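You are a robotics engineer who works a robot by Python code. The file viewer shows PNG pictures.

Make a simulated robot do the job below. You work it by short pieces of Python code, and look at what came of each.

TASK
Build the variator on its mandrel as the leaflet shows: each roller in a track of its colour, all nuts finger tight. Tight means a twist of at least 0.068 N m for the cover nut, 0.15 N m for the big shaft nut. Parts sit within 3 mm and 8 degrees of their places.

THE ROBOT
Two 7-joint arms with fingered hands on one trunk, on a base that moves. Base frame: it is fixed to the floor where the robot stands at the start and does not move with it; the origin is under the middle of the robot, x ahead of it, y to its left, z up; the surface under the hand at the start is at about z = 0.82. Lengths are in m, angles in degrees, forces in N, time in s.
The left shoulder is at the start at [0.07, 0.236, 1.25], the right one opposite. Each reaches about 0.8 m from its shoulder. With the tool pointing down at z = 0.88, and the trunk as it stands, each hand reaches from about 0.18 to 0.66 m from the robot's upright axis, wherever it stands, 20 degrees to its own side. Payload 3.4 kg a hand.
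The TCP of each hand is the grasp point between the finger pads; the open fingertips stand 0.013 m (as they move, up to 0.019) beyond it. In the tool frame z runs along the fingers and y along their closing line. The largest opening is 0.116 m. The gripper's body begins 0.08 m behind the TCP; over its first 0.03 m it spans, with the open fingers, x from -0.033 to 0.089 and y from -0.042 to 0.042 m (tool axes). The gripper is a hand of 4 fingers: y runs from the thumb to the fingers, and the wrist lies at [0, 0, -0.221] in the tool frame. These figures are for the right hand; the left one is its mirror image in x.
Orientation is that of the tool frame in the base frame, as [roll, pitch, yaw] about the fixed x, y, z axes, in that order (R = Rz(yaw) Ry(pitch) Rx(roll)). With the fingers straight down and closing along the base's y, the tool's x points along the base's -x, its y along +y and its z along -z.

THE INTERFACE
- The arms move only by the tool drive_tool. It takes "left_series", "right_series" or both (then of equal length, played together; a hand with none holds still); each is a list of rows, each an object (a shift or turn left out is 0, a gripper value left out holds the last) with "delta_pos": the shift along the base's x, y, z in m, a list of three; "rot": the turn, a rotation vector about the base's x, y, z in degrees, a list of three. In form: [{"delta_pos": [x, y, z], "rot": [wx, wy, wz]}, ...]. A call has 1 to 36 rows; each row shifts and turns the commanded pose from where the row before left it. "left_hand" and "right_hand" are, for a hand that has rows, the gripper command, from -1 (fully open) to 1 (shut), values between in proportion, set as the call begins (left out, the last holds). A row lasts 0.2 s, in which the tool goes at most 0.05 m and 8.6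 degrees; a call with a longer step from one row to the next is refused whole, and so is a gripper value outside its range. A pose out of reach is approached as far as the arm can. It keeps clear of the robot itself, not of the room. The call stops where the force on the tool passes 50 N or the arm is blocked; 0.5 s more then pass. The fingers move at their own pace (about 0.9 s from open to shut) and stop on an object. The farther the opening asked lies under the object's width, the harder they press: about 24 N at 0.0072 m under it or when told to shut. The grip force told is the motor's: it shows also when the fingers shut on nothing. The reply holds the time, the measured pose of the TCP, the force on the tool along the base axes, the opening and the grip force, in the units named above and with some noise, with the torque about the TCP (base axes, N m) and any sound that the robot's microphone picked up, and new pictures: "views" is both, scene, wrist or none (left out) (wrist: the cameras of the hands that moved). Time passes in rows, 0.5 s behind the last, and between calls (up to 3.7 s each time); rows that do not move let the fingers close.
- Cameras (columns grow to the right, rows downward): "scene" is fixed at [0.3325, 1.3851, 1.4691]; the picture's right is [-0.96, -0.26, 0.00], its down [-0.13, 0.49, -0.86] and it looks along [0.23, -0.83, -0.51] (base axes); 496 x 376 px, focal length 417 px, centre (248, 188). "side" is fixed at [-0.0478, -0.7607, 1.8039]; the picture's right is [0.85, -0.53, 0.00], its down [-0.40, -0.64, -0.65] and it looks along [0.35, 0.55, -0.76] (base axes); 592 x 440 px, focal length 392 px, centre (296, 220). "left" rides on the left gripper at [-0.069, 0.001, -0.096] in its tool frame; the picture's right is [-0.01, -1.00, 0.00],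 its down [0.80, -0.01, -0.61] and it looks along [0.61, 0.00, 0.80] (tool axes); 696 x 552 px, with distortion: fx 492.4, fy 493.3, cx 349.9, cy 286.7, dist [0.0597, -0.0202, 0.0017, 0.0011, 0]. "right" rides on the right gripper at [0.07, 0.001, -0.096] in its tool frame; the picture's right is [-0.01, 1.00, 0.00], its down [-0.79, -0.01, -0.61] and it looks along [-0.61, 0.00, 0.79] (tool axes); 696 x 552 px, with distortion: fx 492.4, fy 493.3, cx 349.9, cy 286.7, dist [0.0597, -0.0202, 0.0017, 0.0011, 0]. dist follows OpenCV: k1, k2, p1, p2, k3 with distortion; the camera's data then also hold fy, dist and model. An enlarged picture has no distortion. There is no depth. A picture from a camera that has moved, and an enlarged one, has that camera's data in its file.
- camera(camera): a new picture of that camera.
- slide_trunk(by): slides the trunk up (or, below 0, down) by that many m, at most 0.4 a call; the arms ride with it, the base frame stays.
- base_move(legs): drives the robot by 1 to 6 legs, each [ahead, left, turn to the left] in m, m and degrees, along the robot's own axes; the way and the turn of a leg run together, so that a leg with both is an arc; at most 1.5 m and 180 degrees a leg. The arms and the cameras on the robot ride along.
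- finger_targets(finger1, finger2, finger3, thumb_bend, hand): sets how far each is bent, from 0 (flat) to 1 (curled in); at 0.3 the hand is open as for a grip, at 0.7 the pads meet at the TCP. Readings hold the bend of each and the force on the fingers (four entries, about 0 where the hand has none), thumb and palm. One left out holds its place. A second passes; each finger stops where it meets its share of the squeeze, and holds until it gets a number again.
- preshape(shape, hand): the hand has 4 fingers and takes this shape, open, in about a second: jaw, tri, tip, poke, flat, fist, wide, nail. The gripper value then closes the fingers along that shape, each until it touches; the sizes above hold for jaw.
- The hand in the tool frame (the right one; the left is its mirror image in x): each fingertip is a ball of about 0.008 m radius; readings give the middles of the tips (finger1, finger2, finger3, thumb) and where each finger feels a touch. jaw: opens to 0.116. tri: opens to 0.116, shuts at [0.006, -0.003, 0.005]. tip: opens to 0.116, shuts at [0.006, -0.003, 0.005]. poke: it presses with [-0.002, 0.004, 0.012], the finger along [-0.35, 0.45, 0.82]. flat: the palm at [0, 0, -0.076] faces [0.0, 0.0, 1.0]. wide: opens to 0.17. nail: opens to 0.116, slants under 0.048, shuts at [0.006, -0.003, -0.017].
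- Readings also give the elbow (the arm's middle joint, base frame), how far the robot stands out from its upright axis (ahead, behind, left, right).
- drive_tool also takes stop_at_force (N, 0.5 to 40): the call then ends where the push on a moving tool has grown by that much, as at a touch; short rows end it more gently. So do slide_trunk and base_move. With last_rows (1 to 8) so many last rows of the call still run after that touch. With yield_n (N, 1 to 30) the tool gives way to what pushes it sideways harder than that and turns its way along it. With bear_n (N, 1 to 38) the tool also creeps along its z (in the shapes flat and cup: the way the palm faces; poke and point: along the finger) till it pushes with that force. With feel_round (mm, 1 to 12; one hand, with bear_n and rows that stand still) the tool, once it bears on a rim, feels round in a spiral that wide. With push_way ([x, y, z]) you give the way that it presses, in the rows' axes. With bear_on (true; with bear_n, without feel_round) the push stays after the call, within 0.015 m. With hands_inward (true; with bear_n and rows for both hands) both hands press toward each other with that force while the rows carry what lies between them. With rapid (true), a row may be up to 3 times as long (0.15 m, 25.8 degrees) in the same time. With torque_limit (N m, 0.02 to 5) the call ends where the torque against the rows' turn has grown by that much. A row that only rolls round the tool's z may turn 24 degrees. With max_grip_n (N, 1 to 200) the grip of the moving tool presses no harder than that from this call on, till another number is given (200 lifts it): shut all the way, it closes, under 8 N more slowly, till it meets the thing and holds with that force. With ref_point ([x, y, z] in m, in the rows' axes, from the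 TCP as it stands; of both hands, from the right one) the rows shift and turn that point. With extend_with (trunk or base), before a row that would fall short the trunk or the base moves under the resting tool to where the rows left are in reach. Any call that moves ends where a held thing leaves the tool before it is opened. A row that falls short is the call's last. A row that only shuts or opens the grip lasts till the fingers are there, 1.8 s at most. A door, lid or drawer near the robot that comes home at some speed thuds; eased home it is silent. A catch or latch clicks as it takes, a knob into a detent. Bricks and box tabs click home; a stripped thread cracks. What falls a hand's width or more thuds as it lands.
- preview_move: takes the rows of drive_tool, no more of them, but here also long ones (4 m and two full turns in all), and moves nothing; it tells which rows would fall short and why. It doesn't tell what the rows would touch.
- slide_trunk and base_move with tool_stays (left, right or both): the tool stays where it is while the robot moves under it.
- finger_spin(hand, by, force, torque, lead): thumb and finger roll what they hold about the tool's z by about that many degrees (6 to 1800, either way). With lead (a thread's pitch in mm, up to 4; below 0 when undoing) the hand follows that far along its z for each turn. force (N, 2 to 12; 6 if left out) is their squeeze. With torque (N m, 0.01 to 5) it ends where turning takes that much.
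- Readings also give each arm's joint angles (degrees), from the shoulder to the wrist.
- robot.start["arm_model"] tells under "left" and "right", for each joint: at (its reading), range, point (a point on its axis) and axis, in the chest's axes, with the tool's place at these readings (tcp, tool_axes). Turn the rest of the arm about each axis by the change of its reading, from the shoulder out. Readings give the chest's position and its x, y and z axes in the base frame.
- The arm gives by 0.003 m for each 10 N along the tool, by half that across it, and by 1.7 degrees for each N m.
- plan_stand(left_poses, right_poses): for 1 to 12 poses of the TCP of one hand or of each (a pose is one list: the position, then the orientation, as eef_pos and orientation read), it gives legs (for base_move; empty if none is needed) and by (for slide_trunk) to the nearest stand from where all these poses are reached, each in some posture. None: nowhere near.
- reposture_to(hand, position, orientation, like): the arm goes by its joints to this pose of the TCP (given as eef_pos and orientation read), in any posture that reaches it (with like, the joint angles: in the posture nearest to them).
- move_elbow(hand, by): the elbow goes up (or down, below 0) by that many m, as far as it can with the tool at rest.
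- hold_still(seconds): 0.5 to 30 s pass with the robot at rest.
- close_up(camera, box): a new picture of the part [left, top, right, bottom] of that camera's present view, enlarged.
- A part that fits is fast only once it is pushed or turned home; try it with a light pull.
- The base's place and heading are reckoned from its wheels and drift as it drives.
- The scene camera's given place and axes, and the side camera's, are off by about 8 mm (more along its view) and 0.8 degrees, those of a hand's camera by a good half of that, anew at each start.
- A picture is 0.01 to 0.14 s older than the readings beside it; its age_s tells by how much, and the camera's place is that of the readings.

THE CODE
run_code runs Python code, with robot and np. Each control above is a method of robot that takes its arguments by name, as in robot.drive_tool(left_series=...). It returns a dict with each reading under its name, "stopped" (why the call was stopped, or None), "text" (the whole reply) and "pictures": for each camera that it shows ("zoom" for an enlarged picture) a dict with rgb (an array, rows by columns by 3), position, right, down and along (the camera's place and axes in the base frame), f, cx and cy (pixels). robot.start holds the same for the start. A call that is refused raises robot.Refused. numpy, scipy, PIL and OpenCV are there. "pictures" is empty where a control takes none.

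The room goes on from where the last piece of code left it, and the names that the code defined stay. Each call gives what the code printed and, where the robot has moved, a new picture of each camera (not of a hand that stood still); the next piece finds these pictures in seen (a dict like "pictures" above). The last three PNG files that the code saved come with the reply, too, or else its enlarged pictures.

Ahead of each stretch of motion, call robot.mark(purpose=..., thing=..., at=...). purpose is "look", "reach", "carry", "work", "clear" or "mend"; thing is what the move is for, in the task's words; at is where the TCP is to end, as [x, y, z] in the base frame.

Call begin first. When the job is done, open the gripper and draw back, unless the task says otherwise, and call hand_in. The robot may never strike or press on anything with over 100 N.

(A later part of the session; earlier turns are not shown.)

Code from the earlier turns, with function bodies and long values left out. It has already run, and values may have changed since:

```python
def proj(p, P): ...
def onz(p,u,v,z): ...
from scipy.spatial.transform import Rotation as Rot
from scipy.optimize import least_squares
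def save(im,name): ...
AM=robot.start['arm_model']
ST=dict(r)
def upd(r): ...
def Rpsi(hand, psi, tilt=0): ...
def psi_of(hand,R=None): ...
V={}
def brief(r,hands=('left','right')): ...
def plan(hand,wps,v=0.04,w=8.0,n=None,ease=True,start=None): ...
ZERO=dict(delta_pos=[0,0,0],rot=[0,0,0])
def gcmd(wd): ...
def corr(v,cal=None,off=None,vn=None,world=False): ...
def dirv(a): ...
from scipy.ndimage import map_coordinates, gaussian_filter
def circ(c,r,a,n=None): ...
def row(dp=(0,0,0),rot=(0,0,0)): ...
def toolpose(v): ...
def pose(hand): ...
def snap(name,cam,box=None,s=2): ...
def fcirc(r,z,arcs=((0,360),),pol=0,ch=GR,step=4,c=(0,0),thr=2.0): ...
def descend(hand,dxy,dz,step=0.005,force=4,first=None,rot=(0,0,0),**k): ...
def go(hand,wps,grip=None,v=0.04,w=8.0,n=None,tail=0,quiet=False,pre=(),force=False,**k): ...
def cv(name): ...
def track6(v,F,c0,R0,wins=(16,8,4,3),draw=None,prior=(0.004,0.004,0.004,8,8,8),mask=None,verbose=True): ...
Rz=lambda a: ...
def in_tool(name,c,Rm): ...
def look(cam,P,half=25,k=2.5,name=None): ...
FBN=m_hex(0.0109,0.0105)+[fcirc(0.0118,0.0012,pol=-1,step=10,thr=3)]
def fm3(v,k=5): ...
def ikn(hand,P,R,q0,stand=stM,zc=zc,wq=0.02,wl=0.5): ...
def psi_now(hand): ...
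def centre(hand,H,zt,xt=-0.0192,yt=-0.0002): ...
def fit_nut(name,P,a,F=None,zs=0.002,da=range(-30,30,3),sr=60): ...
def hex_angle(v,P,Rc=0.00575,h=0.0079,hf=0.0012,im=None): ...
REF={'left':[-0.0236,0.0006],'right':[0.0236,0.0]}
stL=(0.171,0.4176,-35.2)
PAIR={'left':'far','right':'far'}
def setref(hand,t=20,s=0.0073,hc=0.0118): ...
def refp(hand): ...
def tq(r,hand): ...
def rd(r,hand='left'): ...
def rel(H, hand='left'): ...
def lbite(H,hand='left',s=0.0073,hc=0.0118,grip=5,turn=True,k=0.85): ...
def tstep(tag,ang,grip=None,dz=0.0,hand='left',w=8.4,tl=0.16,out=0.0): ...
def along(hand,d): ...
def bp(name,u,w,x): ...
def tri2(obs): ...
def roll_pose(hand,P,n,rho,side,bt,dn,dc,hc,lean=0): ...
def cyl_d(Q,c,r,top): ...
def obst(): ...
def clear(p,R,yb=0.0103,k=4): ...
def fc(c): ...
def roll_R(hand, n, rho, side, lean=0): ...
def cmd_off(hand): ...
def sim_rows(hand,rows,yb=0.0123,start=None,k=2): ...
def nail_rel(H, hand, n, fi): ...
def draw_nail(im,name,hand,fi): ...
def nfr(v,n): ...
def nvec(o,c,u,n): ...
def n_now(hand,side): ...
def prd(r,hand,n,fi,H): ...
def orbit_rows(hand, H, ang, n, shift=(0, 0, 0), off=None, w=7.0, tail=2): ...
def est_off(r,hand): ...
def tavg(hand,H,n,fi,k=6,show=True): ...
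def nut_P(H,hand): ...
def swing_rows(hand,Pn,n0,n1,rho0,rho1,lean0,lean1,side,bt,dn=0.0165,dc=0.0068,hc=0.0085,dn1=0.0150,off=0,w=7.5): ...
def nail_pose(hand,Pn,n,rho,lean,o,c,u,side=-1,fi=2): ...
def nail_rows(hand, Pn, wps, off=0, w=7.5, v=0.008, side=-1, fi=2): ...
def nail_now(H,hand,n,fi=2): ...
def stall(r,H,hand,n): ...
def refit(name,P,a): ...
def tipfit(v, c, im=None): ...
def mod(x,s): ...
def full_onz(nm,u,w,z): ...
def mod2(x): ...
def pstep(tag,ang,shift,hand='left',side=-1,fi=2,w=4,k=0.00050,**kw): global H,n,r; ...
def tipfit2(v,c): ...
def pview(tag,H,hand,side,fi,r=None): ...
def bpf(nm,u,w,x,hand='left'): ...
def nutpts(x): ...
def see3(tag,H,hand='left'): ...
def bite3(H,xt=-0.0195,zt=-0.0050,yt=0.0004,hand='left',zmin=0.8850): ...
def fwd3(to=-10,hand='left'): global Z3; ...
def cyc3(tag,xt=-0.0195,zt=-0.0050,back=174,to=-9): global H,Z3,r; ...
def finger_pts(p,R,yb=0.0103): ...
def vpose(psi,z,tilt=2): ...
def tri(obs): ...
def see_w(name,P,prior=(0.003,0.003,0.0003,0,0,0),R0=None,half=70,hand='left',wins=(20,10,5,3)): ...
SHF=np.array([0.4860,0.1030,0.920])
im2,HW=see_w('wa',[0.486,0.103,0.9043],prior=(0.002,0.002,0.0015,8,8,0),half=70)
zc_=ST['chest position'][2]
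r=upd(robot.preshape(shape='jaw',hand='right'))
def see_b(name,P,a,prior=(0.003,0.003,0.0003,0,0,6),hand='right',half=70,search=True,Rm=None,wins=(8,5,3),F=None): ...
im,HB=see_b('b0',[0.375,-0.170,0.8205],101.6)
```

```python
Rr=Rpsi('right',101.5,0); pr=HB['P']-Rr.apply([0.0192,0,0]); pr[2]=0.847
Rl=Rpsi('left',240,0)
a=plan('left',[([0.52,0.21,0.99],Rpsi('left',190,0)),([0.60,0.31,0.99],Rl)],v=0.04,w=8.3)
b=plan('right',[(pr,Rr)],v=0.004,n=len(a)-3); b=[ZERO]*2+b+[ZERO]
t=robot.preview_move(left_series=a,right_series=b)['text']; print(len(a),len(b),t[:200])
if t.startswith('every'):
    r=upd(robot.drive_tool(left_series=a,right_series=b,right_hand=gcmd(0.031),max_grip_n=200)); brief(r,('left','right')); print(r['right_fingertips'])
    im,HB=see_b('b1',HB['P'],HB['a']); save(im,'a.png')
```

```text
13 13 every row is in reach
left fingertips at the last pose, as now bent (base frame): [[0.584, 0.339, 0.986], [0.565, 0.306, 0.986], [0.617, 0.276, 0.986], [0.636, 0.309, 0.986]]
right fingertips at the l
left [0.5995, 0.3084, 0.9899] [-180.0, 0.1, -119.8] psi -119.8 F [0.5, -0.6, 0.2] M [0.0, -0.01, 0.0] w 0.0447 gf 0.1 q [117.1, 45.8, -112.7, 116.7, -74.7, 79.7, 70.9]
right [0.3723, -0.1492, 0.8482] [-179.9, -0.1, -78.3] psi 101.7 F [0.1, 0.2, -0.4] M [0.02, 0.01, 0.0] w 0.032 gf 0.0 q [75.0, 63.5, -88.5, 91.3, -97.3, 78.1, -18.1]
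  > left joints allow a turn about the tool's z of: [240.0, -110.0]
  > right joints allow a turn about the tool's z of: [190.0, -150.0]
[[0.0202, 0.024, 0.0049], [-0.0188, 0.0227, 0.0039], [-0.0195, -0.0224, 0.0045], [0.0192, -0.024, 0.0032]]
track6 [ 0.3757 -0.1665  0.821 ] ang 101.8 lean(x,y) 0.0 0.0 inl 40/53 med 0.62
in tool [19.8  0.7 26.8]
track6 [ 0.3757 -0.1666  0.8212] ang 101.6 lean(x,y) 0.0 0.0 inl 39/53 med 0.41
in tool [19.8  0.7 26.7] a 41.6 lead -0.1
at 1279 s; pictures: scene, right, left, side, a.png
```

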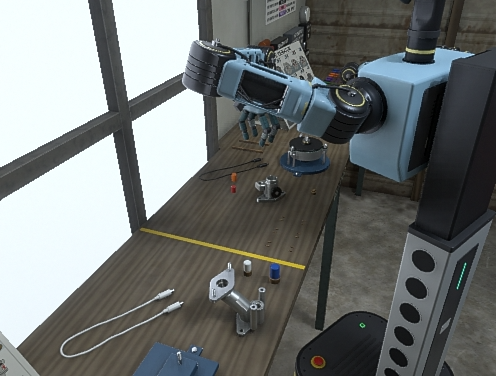

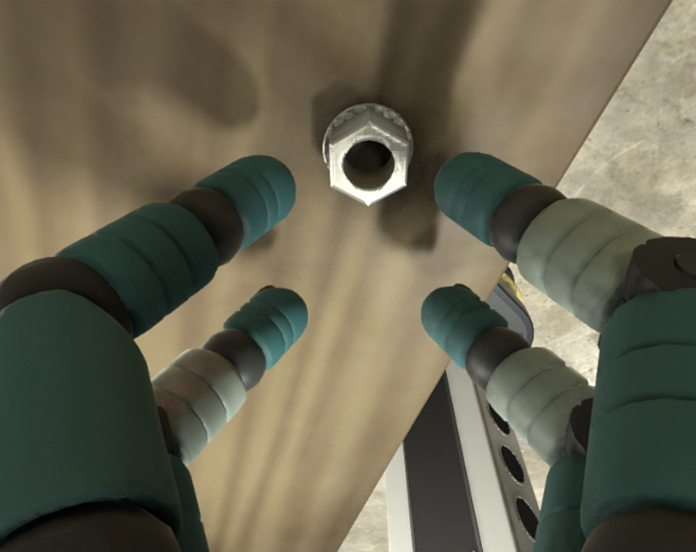

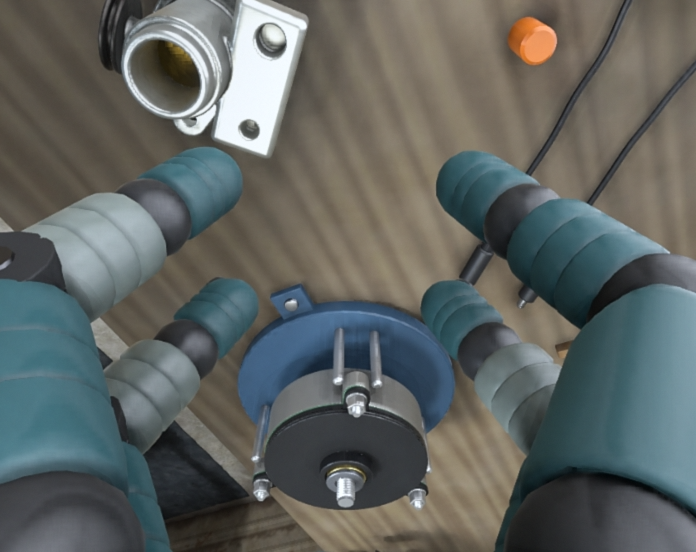

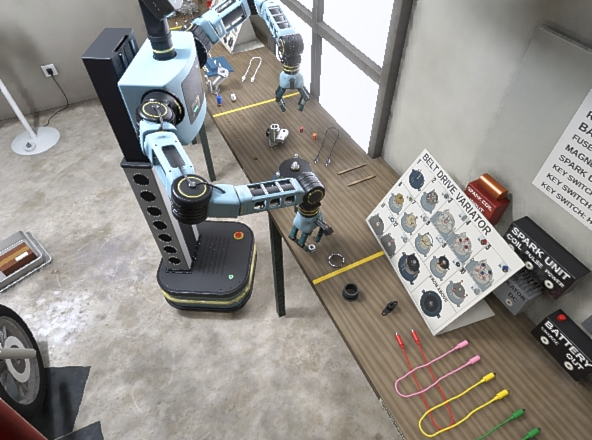

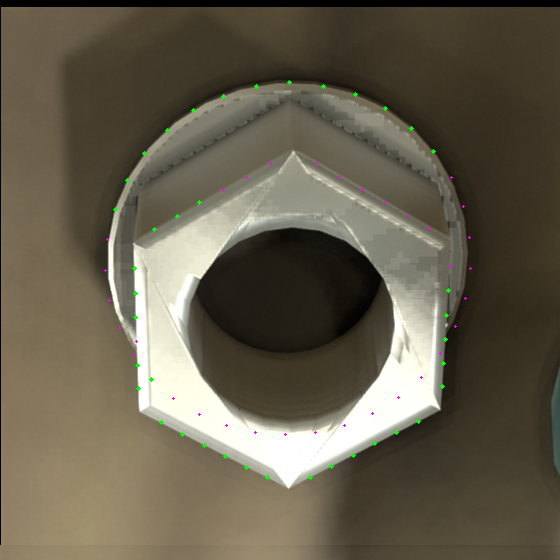

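```python
d=centre('right',HB,0.0132,xt=0.0194,yt=0.0); print(d)
r=descend('right',d[:2]*0.8,d[2]-0.002,step=0.004,force=2.5); print(r['right_fingertips'],r.get('right_touch'))
im,HB=see_b('b2',HB['P'],HB['a'],search=False,wins=(25,12,6,3)); save(im,'a.png')
```

```text
[-0.0006 -0.0006 -0.0135]
STOPPED: stopped in row 4 (right hand): the force on the tool changed by as much as was asked; the commanded pose now lies on the row's line, as far along as the tool got
right [0.3723, -0.1504, 0.8344] [-179.9, -0.2, -78.3] psi 101.7 F [0.0, 1.1, 0.3] M [0.0, 0.03, -0.01] w 0.032 gf 0.2 q [73.6, 62.8, -89.0, 90.3, -98.0, 76.3, -18.3]
  > right joints allow a turn about the tool's z of: [190.0, -150.0]
  > stopped in row 4 (right hand): the force on the tool changed by as much as was asked; the commanded pose now lies on the row's line, as far along as the tool got
[0.3, 0.0, 0.1, 0.0, 0.0, 0.0]
[[0.0202, 0.024, 0.0049], [-0.0188, 0.0227, 0.0039], [-0.0195, -0.0224, 0.0045], [0.0192, -0.024, 0.0032]] None
track6 [ 0.3764 -0.1673  0.8215] ang 101.5 lean(x,y) 0.0 0.0 inl 40/53 med 0.49
in tool [19.9 -0.1 12.6] a 41.5 lead -0.2
at 1280 s; pictures: scene, right, side, a.png
```

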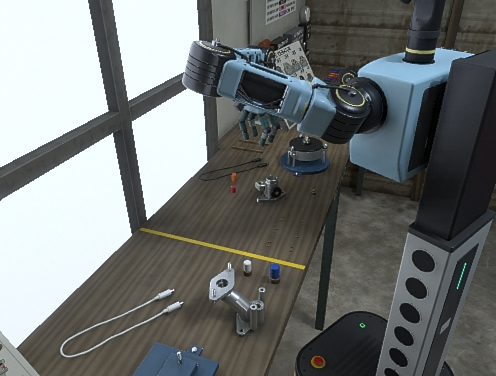

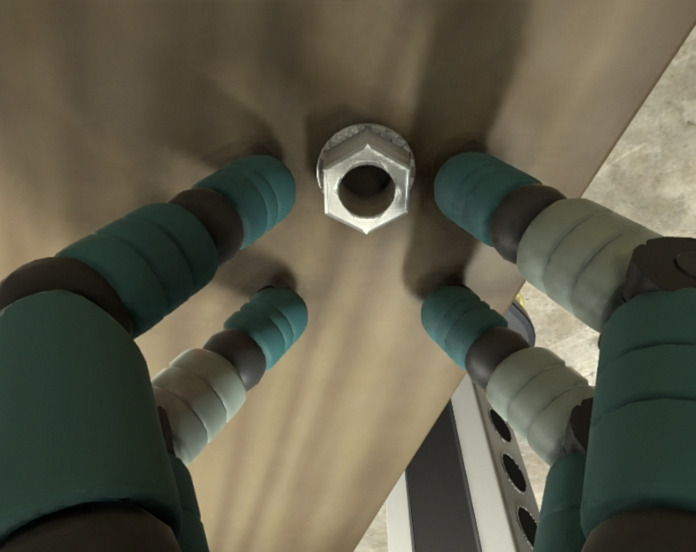

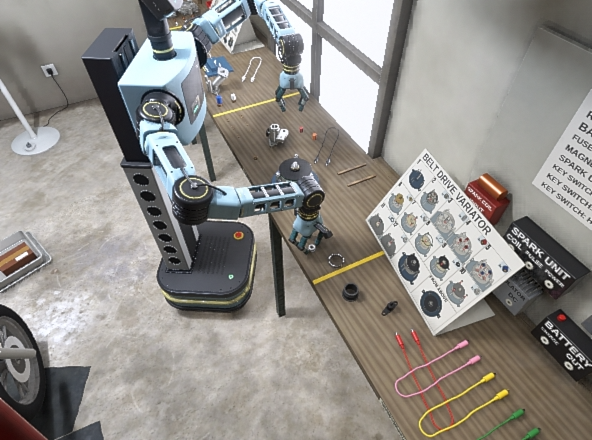

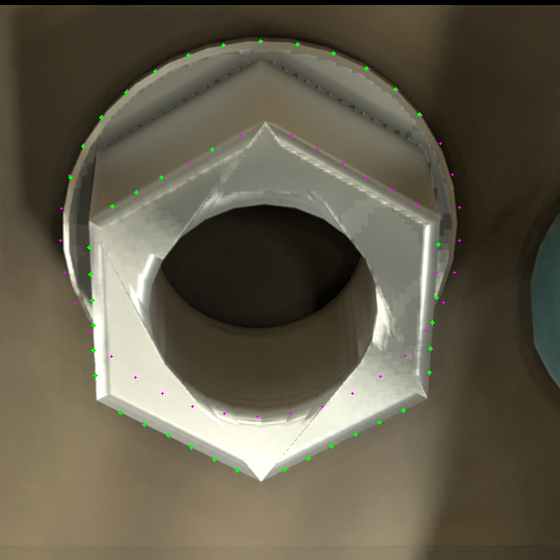

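```python
r=upd(robot.drive_tool(right_series=[row((0,0,-0.0003),(0,0,0)),ZERO,ZERO,ZERO],right_hand=1,max_grip_n=6)); rd(r,'right')
ff=r['right_finger forces']
if min(ff[0],ff[4])<3.5:
    r=upd(robot.drive_tool(right_series=[ZERO])); rd(r,'right'); ff=r['right_finger forces']
if min(ff[0],ff[4])>3:
    robot.mark(purpose='carry',thing='big shaft nut',at=[0.489,0.084,0.930])
    r=upd(robot.drive_tool(right_series=[row((0,0,0.005),(0,0,0)),row((0,0,0.013),(0,0,0))])); rd(r,'right')
    p,R=pose('right'); im,HB=see_b('b3',p+R.apply(HB['t'][0]),HB['a'],search=False,wins=(25,12,6,3),prior=(0.002,0.002,0.001,6,6,6)); save(im,'a.png')
```

```text
t 1282.4 [0.3722, -0.1504, 0.8342] psi 101.7 F(out,left,up) [-0.2 -0.2  0.1] tq -0.024 gf 6.0 ff [4.6, 0.0, 0.0, 0.1, 4.8, 0.0] 
   tips [[18.9, 15.1, 4.3], [19.1, -15.9, 4.2]] touch [[18.9, 8.2, 3.8], None, None, [18.5, -10.3, 4.3]] 
t 1283.5 [0.3733, -0.1498, 0.8506] psi 101.7 F(out,left,up) [-0.4 -0.   0. ] tq 0.010 gf 6.0 ff [4.7, 0.1, 0.1, 0.1, 4.8, 0.0] 
   tips [[18.9, 15.1, 4.3], [19.1, -15.9, 4.2]] touch [[19.1, 9.3, 4.0], None, None, [19.0, -9.9, 3.1]] 
track6 [ 0.3785 -0.168   0.8383] ang 99.5 lean(x,y) -4.1 5.7 inl 23/31 med 0.48
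in tool [21.1 -1.2 12.1] a 39.5 lead -2.2
at 1283 s; pictures: scene, right, side, a.png
```

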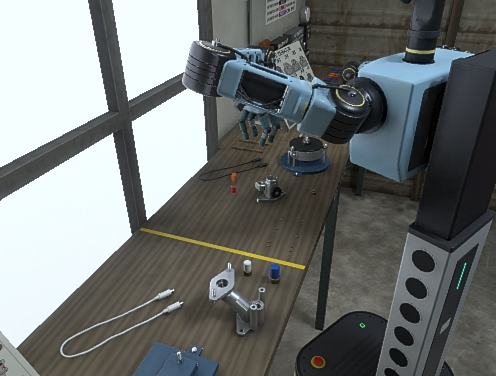

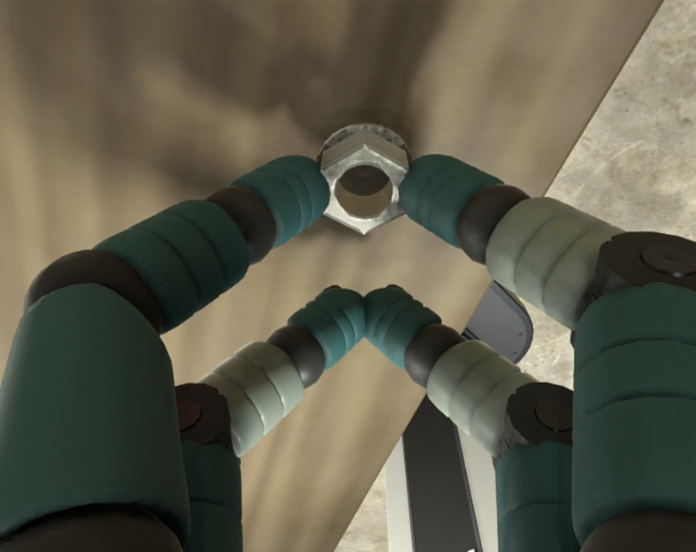

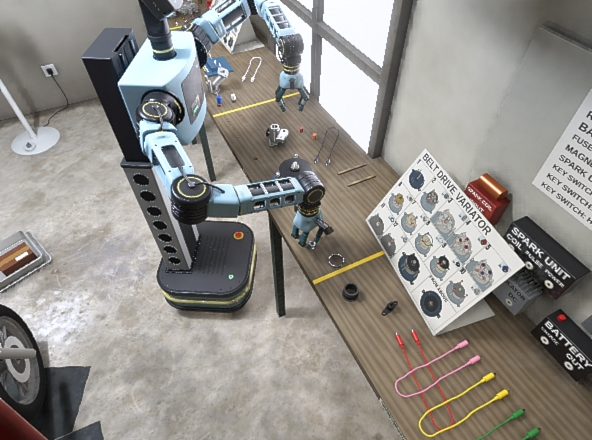

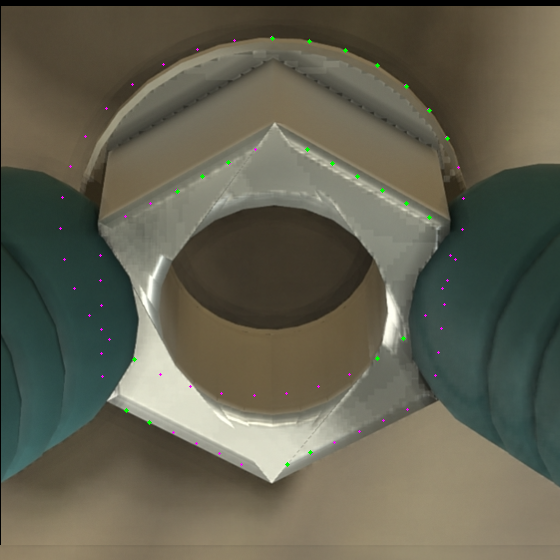

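```python
sv=seen['side']; print([onz(corr(dict(sv,cam='side')),u,w,0.8205).round(3) for u,w in [(367,224),(437,333)]])
TB=np.array([0.0199,-0.0006,0.0130])
p,R=pose('right'); R2=Rpsi('right',278,0); tgt=SHF+[0,0,0.025]-R2.apply(TB)
wps=[(p+[0.003,0.012,0.05],(Rpsi('right',125,0),23.3)),([0.425,-0.03,0.958],(Rpsi('right',205,0),80)),(tgt,(R2,73))]
r=go('right',wps,v=0.04,w=8.3,tail=1); rd(r,'right')
p,R=pose('right'); u=proj(corr(dict(robot.camera(camera='right')['pictures']['right'],cam='right')),(p+R.apply(TB))[None])[0]
snap('b4','right',[int(u[0])-70,int(u[1])-115,int(u[0])+70,int(u[1])+65],s=4); save(V['b4']['rgb'],'a.png')
snap('l4','left',[290,440,400,550],s=6); save(V['l4']['rgb'][::-1,::-1],'b.png')
```

```text
[array([ 0.58 , -0.184,  0.82 ]), array([ 0.501, -0.576,  0.82 ])]
right [0.4882, 0.0807, 0.9595] [179.6, 0.2, 97.8] psi -82.2 F [0.4, 0.1, -0.5] M [0.0, -0.01, -0.01] w 0.0117 gf 6.1 q [87.0, 34.9, -85.0, 103.6, -92.1, 93.4, -154.2]
  > right_touch: [[0.0189, 0.0084, 0.004], -, -, [0.0196, -0.0104, 0.0037]]
  > right joints allow a turn about the tool's z of: [330.0, -10.0]
t 1288.8 [0.4882, 0.0807, 0.9595] psi 277.8 F(out,left,up) [-0.   0.4 -0.5] tq -0.002 gf 6.1 ff [4.7, 0.1, 0.0, 0.0, 4.8, 0.1] 
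   tips [[18.9, 15.1, 4.3], [19.1, -15.9, 4.2]] touch [[18.9, 8.4, 4.0], None, None, [19.6, -10.4, 3.7]]
at 1289 s; pictures: scene, right, side, a.png, b.png
```

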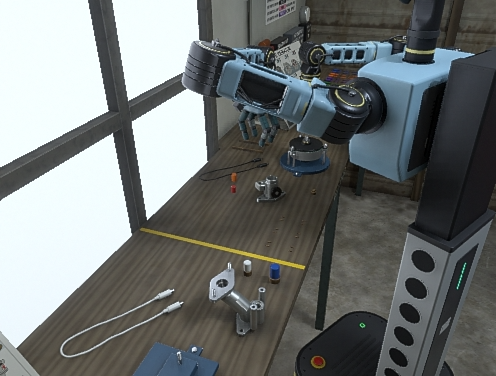

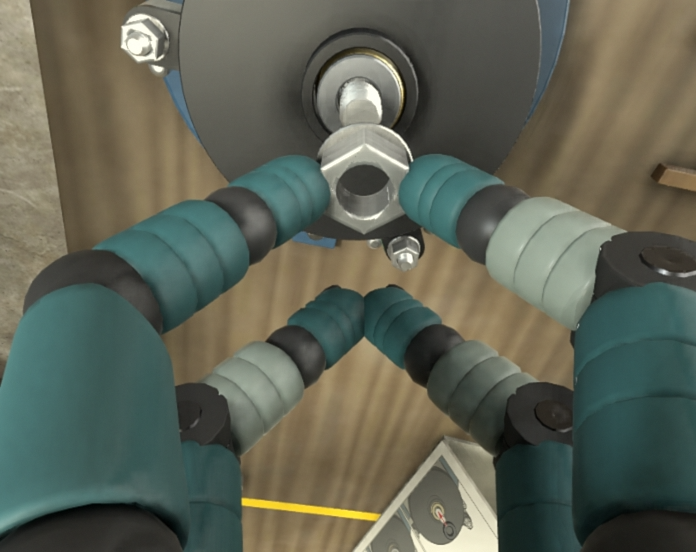

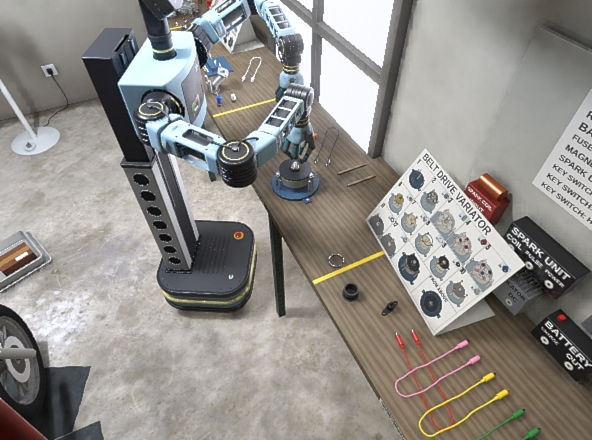

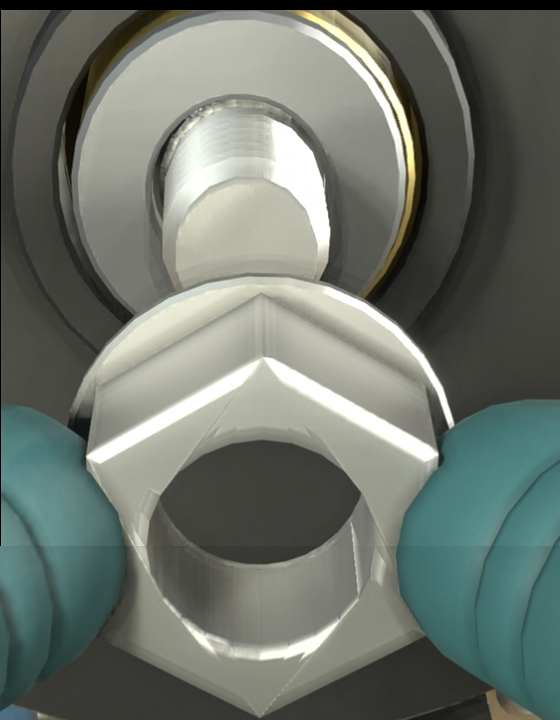

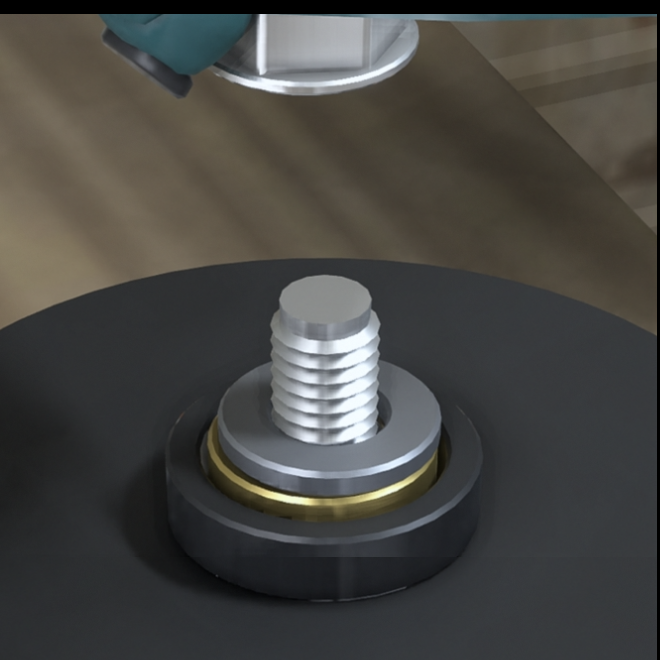

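```python
def pnp_b(name,uv,ks,P0,a0,extra=(),pr=(0.003,0.003,0.002,8,8,8)):
    v=cv(name); M=np.array([np.r_[0.0109*np.cos(np.radians(60*k)),0.0109*np.sin(np.radians(60*k)),0.0105] for k in ks])
    def f(x):
        Rn=Rot.from_rotvec(np.radians(x[3:]))*Rz(a0); c=P0+x[:3]; e=(proj(v,Rn.apply(M)+c)-np.array(uv)).ravel()
        for (rad,z,pt) in extra:
            C=proj(v,Rn.apply(circ([0,0,z],rad,np.arange(0,360,0.5)))+c); e=np.r_[e,np.linalg.norm(C-pt,axis=1).min()]
        return np.r_[e/1.5,x/np.array(pr)]
    s=least_squares(f,np.zeros(6),x_scale=[1e-3]*3+[1]*3); x=s.x; Rn=Rot.from_rotvec(np.radians(x[3:]))*Rz(a0); print('res',(s.fun[:-6]*1.5).round(1),'lean',np.degrees(Rn.apply([0,0,1])[:2]).round(1),'turn',x[5].round(1)); return P0+x[:3],Rn
pt,Rt_=toolpose(V['b4']); v=cv('b4'); im=v['rgb'].copy()
cn,Rn=pnp_b('b4',[(259,716),(264,358),(87,461),(436,461)],[0,3,4,2],pt+Rt_.apply(TB),277.8,extra=[(0.00635,0.0003,(261,564)),(0.0118,0.0006,(264,275))])
print('nut',cn.round(4),'in tool',(Rt_.inv().apply(cn-pt)*1000).round(1))
az=97.8; ct,_=track6(v,[fcirc(0.0049,0,arcs=((az-100,az+100),),step=8)],onz(v,247,250,0.92),Rot.identity(),wins=(8,5,3),prior=(0.003,0.003,0,0,0,0),draw=im); save(im,'a.png')
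print('tip - nut',((ct-cn)*1000).round(1))
vl=cv('l4'); Hh,Ww=vl['rgb'].shape[:2]; fl=lambda u,w:(Ww-1-u,Hh-1-w)
tl=onz(vl,*fl(325.5,299),0.92); print('left cam tip',tl.round(4))
# flange: left end (213,68), right end (419,40), lowest (300,95)
cl,Rl_=track6(vl,[fcirc(0.0118,0.0002,arcs=((61-70,61+80),),step=6)],onz(vl,*fl(316,48),cn[2]),Rot.identity(),wins=(10,5,3),prior=(0.003,0.003,0.0002,0,0,0),draw=None); print('left cam tip - nut',((tl-cl)*1000).round(1))
```

```text
res [-0.5  0.3 -0.8  3.6 -0.3 -1.9  1.4 -2.6  0.4  0.5] lean [-0.3 -1. ] turn -0.2
nut [0.4842 0.1024 0.9463] in tool [19.8 -0.6 13. ]
track6 [0.4833 0.1064 0.92  ] ang 0.0 lean(x,y) 0.0 0.0 inl 20/24 med 0.51
tip - nut [ -0.9   4.  -26.3]
left cam tip [0.486  0.1035 0.92  ]
track6 [0.4864 0.1005 0.9463] ang 0.0 lean(x,y) 0.0 0.0 inl 9/11 med 0.35
left cam tip - nut [ -0.4   3.1 -26.3]
at 1289 s; pictures: a.png
```

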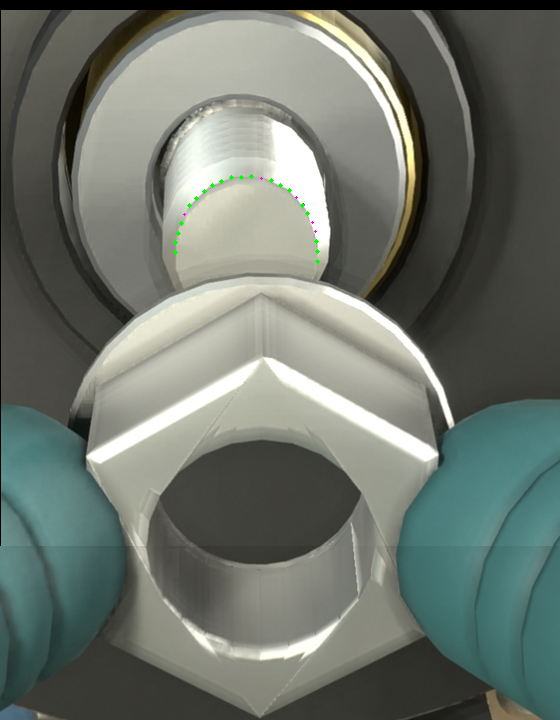

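```python
d=np.array([-0.0007,0.0032,-0.0228])
r=upd(robot.drive_tool(right_series=[row((d[0]*0.7,d[1]*0.7,d[2]*0.45),(0,0,0)),row((d[0]*0.3,d[1]*0.3,d[2]*0.4),(0,0,0)),row((0,0,d[2]*0.15),(0,0,0)),ZERO])); rd(r,'right')
def look_b(tag):
    snap('b'+tag,'right',[293,110,433,250],s=4); snap('l'+tag,'left',[290,440,400,550],s=6)
    return V['b'+tag]['rgb'].copy(),V['l'+tag]['rgb'][::-1,::-1].copy()
ia,ib=look_b('5'); save(ia,'a.png'); save(ib,'b.png')
```

```text
t 1290.2 [0.4879, 0.0849, 0.9374] psi 277.7 F(out,left,up) [-0.1  0.   0.2] tq -0.030 gf 6.1 ff [4.7, 0.0, 0.0, 0.1, 4.7, 0.0] 
   tips [[18.9, 15.1, 4.3], [19.1, -15.9, 4.2]] touch [[19.2, 8.9, 3.6], None, None, [19.1, -10.5, 4.1]]
at 1290 s; pictures: scene, right, side, a.png, b.png
```

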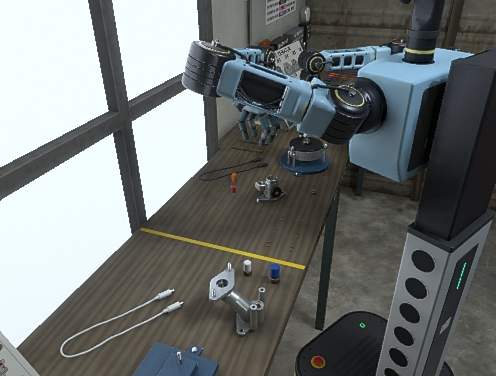

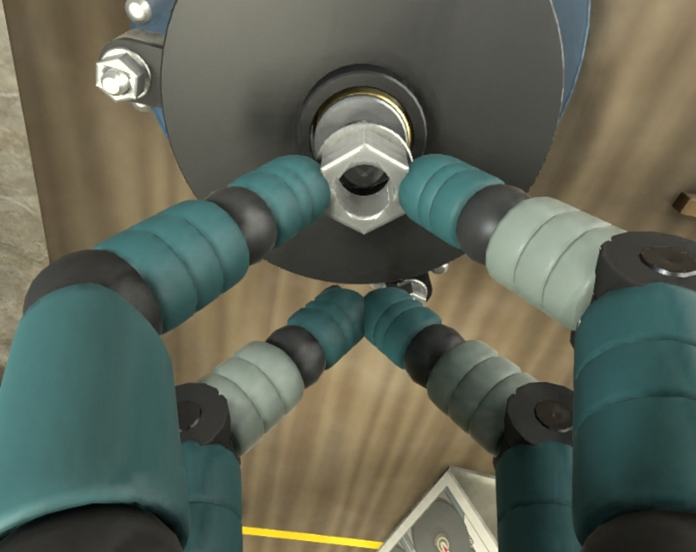

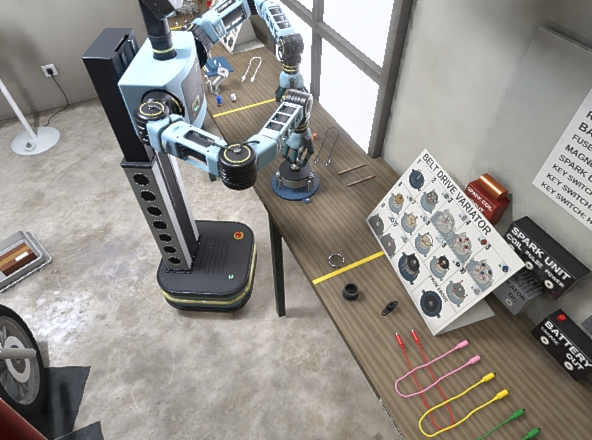

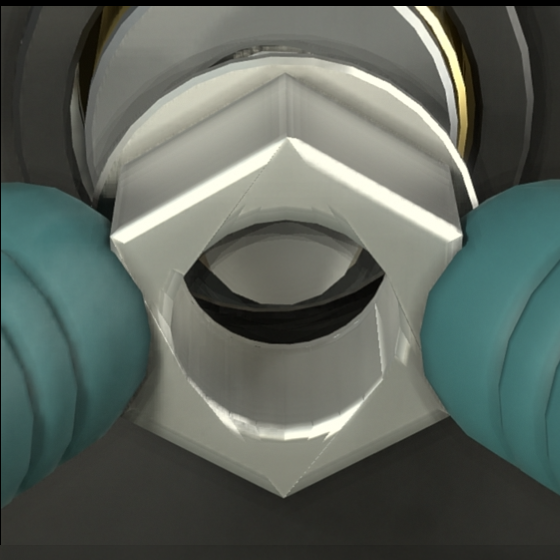

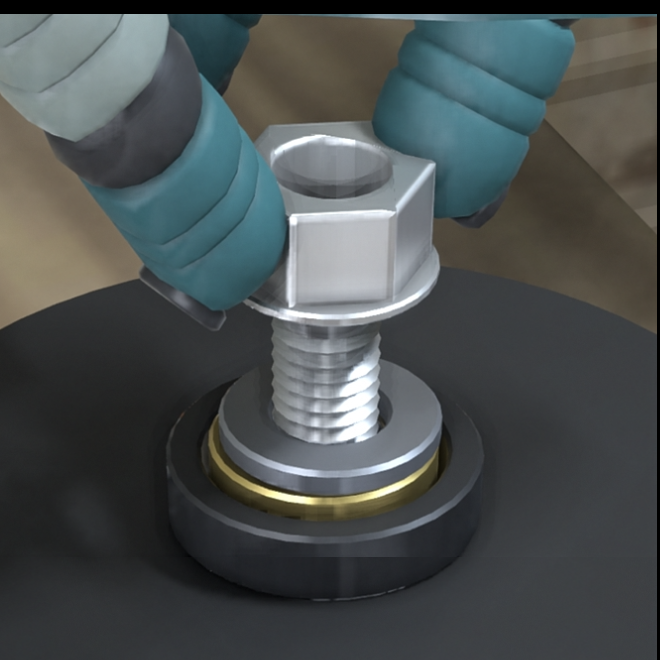

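```python
pt,Rt_=toolpose(V['b5']); v=cv('b5'); im=v['rgb'].copy()
cn,Rn=pnp_b('b5',[(284,497),(288,138),(111,241),(461,240)],[0,3,4,2],pt+Rt_.apply(TB),277.7,extra=[(0.00635,0.0003,(285,344)),(0.0118,0.0006,(288,56))])
print('nut',cn.round(4),'in tool',(Rt_.inv().apply(cn-pt)*1000).round(1))
ct,_=track6(v,[fcirc(0.0049,0,arcs=((277-65,277+65),),step=6)],onz(v,284,226,0.92),Rot.identity(),wins=(8,5,3),prior=(0.003,0.003,0,0,0,0),draw=im); save(im,'a.png')
print('tip - nut',((ct-cn)*1000).round(1))
vl=cv('l5'); iml=vl['rgb'].copy()
cl,Rl_=track6(vl,[fcirc(0.0118,0.0002,arcs=((61-50,61+85),),step=5)],onz(vl,*fl(335,272),cn[2]),Rot.identity(),wins=(10,5,3),prior=(0.003,0.003,0.0002,0,0,0),draw=iml); tl=onz(vl,*fl(325.5,299),0.92); print('left cam tip - nut',((tl-cl)*1000).round(1)); save(iml[::-1,::-1],'b.png')
```

```text
res [-0.9 -0.1 -0.4  3.3  0.1 -1.4  0.9 -2.1  1.   0.6] lean [ 0.  -0.6] turn -0.1
nut [0.484  0.1067 0.9241] in tool [19.8 -0.6 12.9]
track6 [0.4841 0.1058 0.92  ] ang 0.0 lean(x,y) 0.0 0.0 inl 21/22 med 0.39
tip - nut [ 0.1 -0.8 -4.1]
track6 [0.485  0.104  0.9241] ang 0.0 lean(x,y) 0.0 0.0 inl 25/25 med 0.46
left cam tip - nut [-0.1 -1.1 -4.1]
at 1290 s; pictures: a.png, b.png
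```

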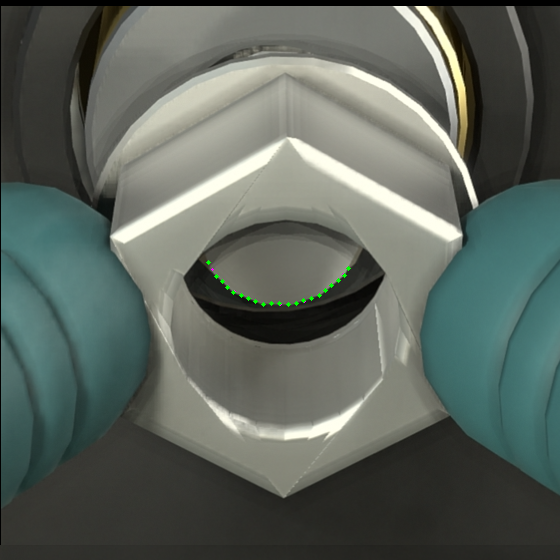

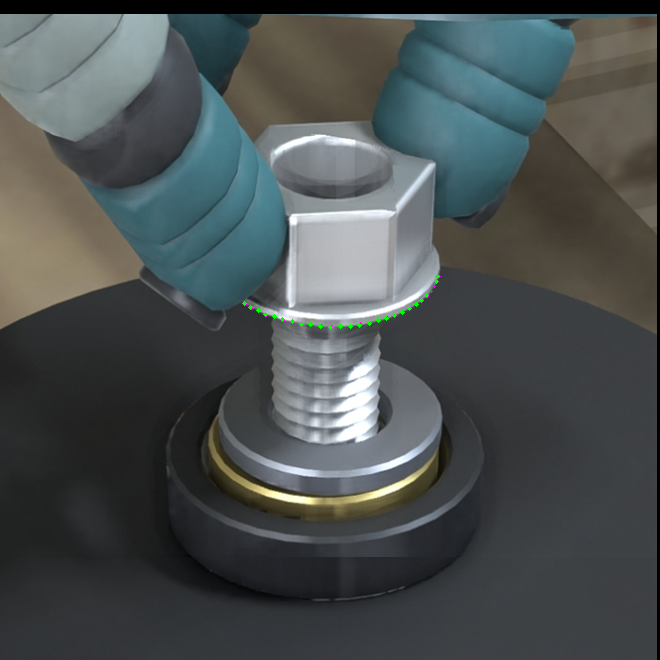

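```python
r=descend('right',(0.0,-0.0007),-0.012,step=0.002,force=2.0); rd(r,'right')
ia,ib=look_b('6'); save(ia,'a.png'); save(ib,'b.png')
```

```text
STOPPED: stopped in row 6 (right hand): the force on the tool changed by as much as was asked; the commanded pose now lies on the row's line, as far along as the tool got
right [0.4869, 0.0826, 0.9273] [179.8, 0.1, 97.7] psi -82.3 F [-0.1, 1.4, -0.2] M [-0.01, -0.01, 0.04] w 0.0117 gf 5.8 q [83.9, 34.8, -87.3, 103.6, -95.4, 90.2, -154.0]
  > right_touch: [[0.0193, 0.0091, 0.0043], -, -, [0.0187, -0.0109, 0.0041]]
  > right joints allow a turn about the tool's z of: [330.0, -10.0]
  > stopped in row 6 (right hand): the force on the tool changed by as much as was asked; the commanded pose now lies on the row's line, as far along as the tool got
[5.1, 0.0, 0.1, 0.0, 5.2, 0.1]
t 1292.2 [0.4869, 0.0826, 0.9273] psi 277.7 F(out,left,up) [-1.4  0.1 -0.2] tq 0.042 gf 5.8 ff [5.1, 0.0, 0.1, 0.0, 5.2, 0.1] 
   tips [[18.9, 15.1, 4.3], [18.7, -15.0, 4.4]] touch [[19.3, 9.1, 4.3], None, None, [18.7, -10.9, 4.1]] stopped in row 6 (right hand): the force on the tool changed by as much as was asked; the commanded pose now lies on the row's line, as far along as the tool got
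at 1292 s; pictures: scene, right, side, a.png, b.png
```

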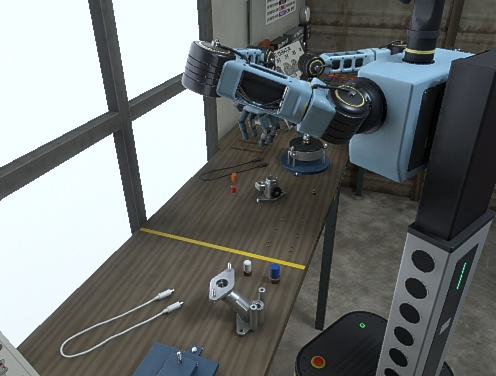

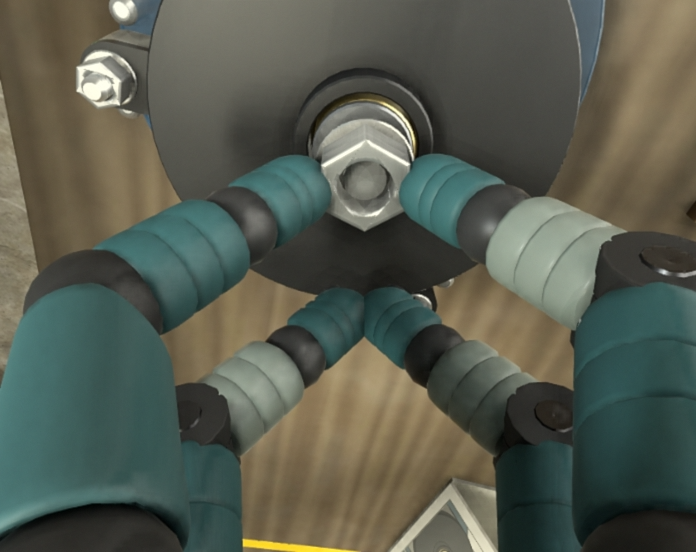

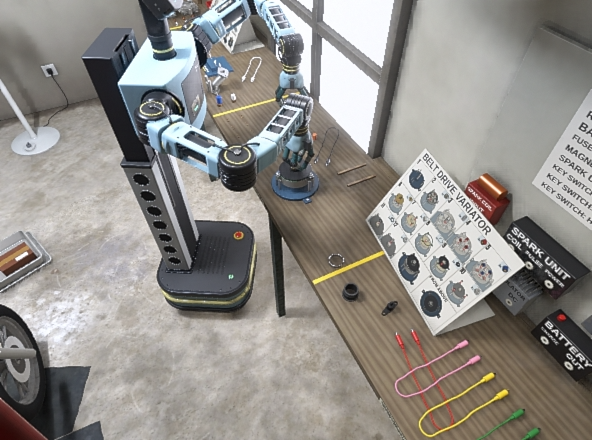

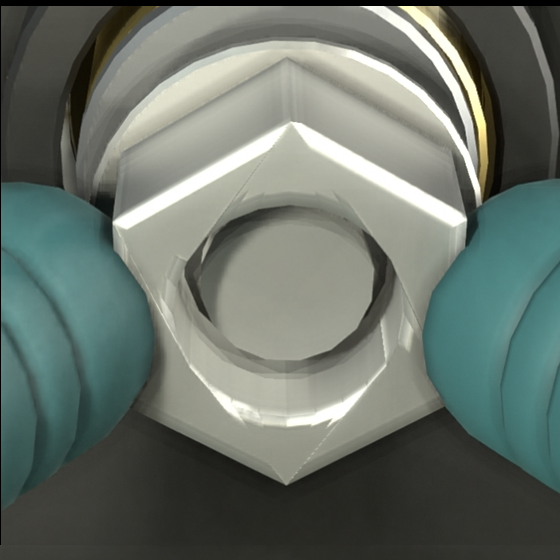

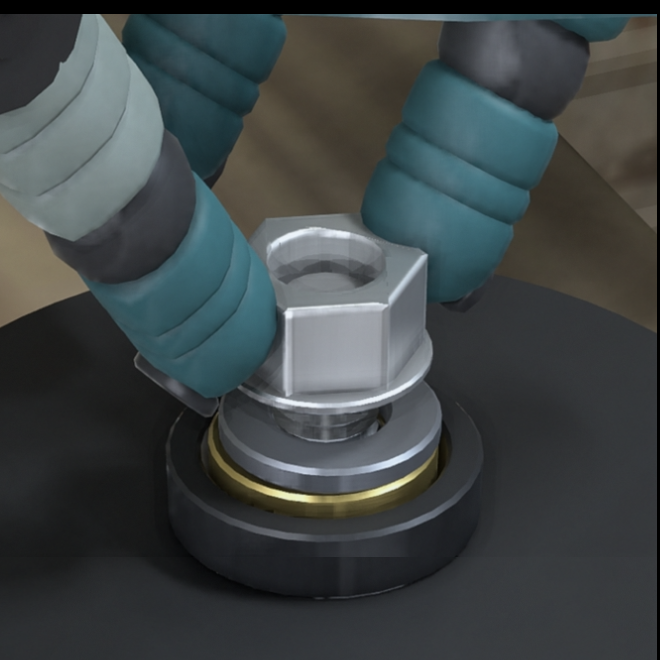

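```python
REF['right']=[0.0205,-0.0004,0.006]
def trows(ang,dz=0.0,shift=(0,0,0)):
    n=min(36,int(np.ceil(abs(ang)/8.45+0.5))); wt=np.ones(n)
    if n>2: wt[-1]=0.5
    wt/=wt.sum(); m=min(4,n)
    return [row(np.array([0,0,dz*wt[i]])+(np.array(shift)/m if i<m else 0),(0,0,ang*wt[i])) for i in range(n)]
robot.mark(purpose='work',thing='big shaft nut: run it down',at=[0.503,0.096,0.925])
rows=trows(-300,dz=-0.00146,shift=(0,0,-0.0006))
try: print(robot.preview_move(right_series=rows,ref_point=refp('right'))['text'][:120])
except Exception as e: print(e)
r=upd(robot.drive_tool(right_series=rows,ref_point=refp('right'),torque_limit=0.15)); rd(r,'right'); print(r['right_joint angles'])
ia,ib=look_b('7'); save(ia,'a.png'); save(ib,'b.png')
```

```text
every row is in reach
right fingertips at the last pose, as now bent (base frame): [[0.493, 0.117, 0.922], [0.524, 0.095
t 1299.8 [0.5038, 0.0973, 0.9268] psi 337.5 F(out,left,up) [-2.9 -0.1 -0.9] tq 0.029 gf 6.0 ff [4.8, 0.0, 0.0, 0.0, 5.2, 0.0] 
   tips [[18.9, 15.1, 4.3], [18.7, -15.0, 4.4]] touch [[18.9, 10.4, 3.9], None, None, [18.6, -10.2, 4.1]] 
[73.2, 28.9, -75.1, 99.2, -103.4, 98.6, 144.9]
at 1300 s; pictures: scene, right, side, a.png, b.png
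```

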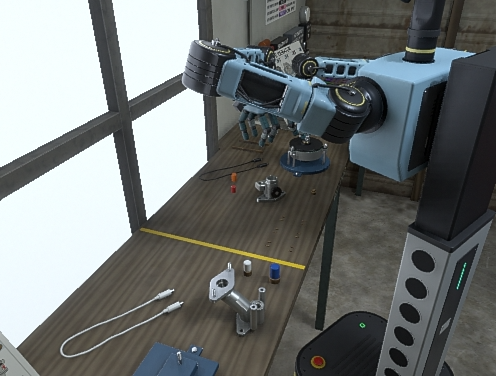

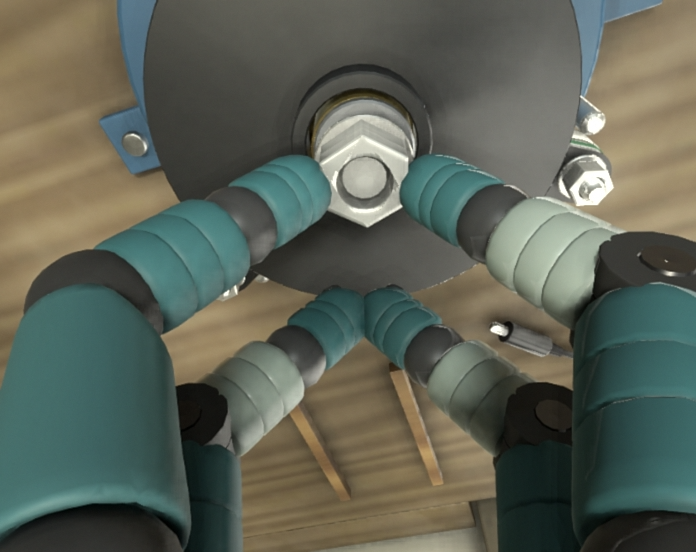

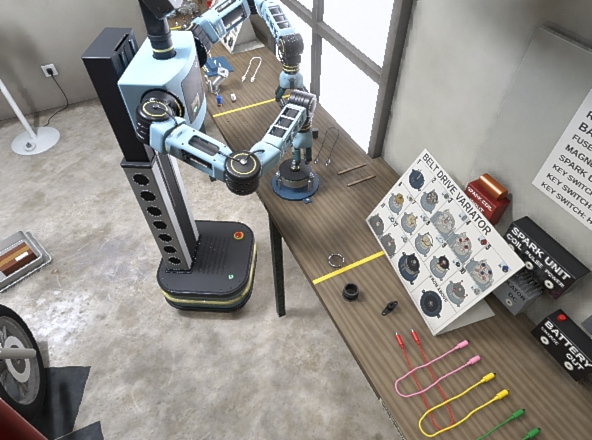

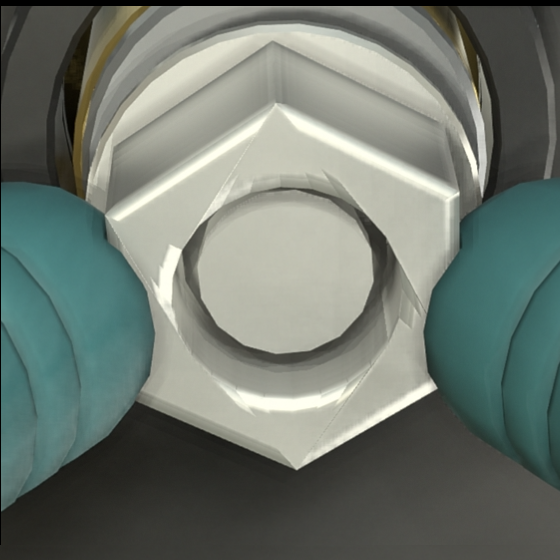

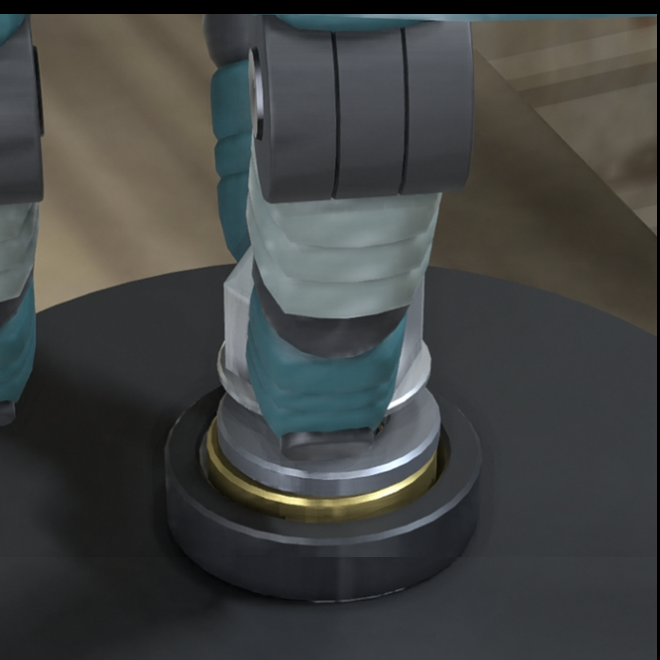

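```python
def tip_fit(v,P,sr=45,im=None,Rt=0.0049):
    g=gaussian_filter(v['rgb'].astype(np.float32).mean(2),1.5); a=np.arange(0,360,8.); mk=fm3(v)
    U0=proj(v,circ(P,Rt-0.00012,a)); U1=proj(v,circ(P,Rt+0.00012,a)); UI=proj(v,np.vstack([circ(P,Rt*k,a[::2]) for k in (0.3,0.6,0.88)])); best=[]
    S=lambda U,d:g[np.clip((U[:,1]+d[1]).round().astype(int),0,g.shape[0]-1),np.clip((U[:,0]+d[0]).round().astype(int),0,g.shape[1]-1)]
    for du in range(-sr,sr+1,2):
        for dv in range(-sr,sr+1,2):
            d=(du,dv); best.append((np.minimum(np.abs(S(U0,d)-S(U1,d)),15).mean()-0.15*S(UI,d).std(),du,dv))
    sc,du,dv=max(best); u=proj(v,np.array(P)[None])[0]+[du,dv]; c=onz(v,u[0],u[1],P[2])
    c,_=track6(v,[fcirc(Rt,0,step=8)],c,Rot.identity(),wins=(4,3),prior=(0.001,0.001,0,0,0,0),draw=im,mask=mk,verbose=False); return c,sc
def big_z(v,c,a,z0,span=0.002):
    # height of the nut from its top edges and the flange's rim
    g=gaussian_filter(v['rgb'].astype(np.float32),(1,1,0)); gx=np.gradient(g,axis=1); gy=np.gradient(g,axis=0); mk=fm3(v); t=np.linspace(0.1,0.9,14)[:,None]; out=[]
    C=np.array([0.0108*dirv(a+60*i) for i in range(7)]); A=np.vstack([C[i]+(C[i+1]-C[i])*t for i in range(6)])+[0,0,0.0103]; T=np.vstack([np.tile(C[i+1]-C[i],(14,1)) for i in range(6)])
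    for z in np.arange(z0-span,z0+span,0.00005):
        P=A+np.r_[c[:2],z]; uv=proj(v,P); d=proj(v,P+0.01*T)-uv; n=np.stack([d[:,1],-d[:,0]],1); n/=np.linalg.norm(n,axis=1)[:,None]; sc=[]
        for o in (-1.5,0,1.5):
            q=uv+n*o; U=np.clip(q[:,0].round().astype(int),0,g.shape[1]-1); W=np.clip(q[:,1].round().astype(int),0,g.shape[0]-1)
            sc.append(np.clip(np.linalg.norm(gx[W,U]*n[:,:1]+gy[W,U]*n[:,1:],axis=1),0,8)*(~mk[W,U]))
        out.append((np.max(sc,0).sum(),z))
    s=gaussian_filter(np.array([o[0] for o in out]),2); return out[s.argmax()][1]
def see_big(name,zn,P=None,new=True,box=None,fitz=True):
    if new: snap(name,'right',box or [293,105,433,245],s=4)
    v=cv(name); im=v['rgb'].copy(); c,sc=tip_fit(v,P if P is not None else SR,im=im); a,q=hex_angle(v,np.r_[c[:2],zn],Rc=0.0108,h=0.0103,hf=0.0015)
    z=big_z(v,c,a,zn) if fitz else zn; Pn=np.r_[c[:2],z]; a,q=hex_angle(v,Pn,Rc=0.0108,h=0.0103,hf=0.0015,im=im); p,R=toolpose(V[name]); t=in_tool(name,Pn,Rz(a)); ps=psi_of('right',R)
    lead=(a-ps+30)%60-30; print('axis',c[:2].round(4),'(%.1f)'%sc,'z %.4f'%z,'a %.1f (q %.1f) lead %.1f'%(a,q,lead),'in tool',(t[0]*1000).round(1))
    return im,dict(P=Pn,a=a,p=p,R=R,t=t,lead=lead)
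SR=np.array([0.4842,0.1050,0.920])
i6,H6=see_big('b6',0.914,new=False); i7,HB=see_big('b7',0.9128,new=False); save(np.hstack([i6,i7]),'a.png')
```

```text
axis [0.4837 0.105 ] (9.9) z 0.9125 a 36.5 (q 2.9) lead -1.2 in tool [20.5 -0.5 14.3]
axis [0.4843 0.1062] (14.1) z 0.9118 a 40.0 (q 2.6) lead 2.5 in tool [21.  -0.5 14.9]
at 1300 s; pictures: a.png
```

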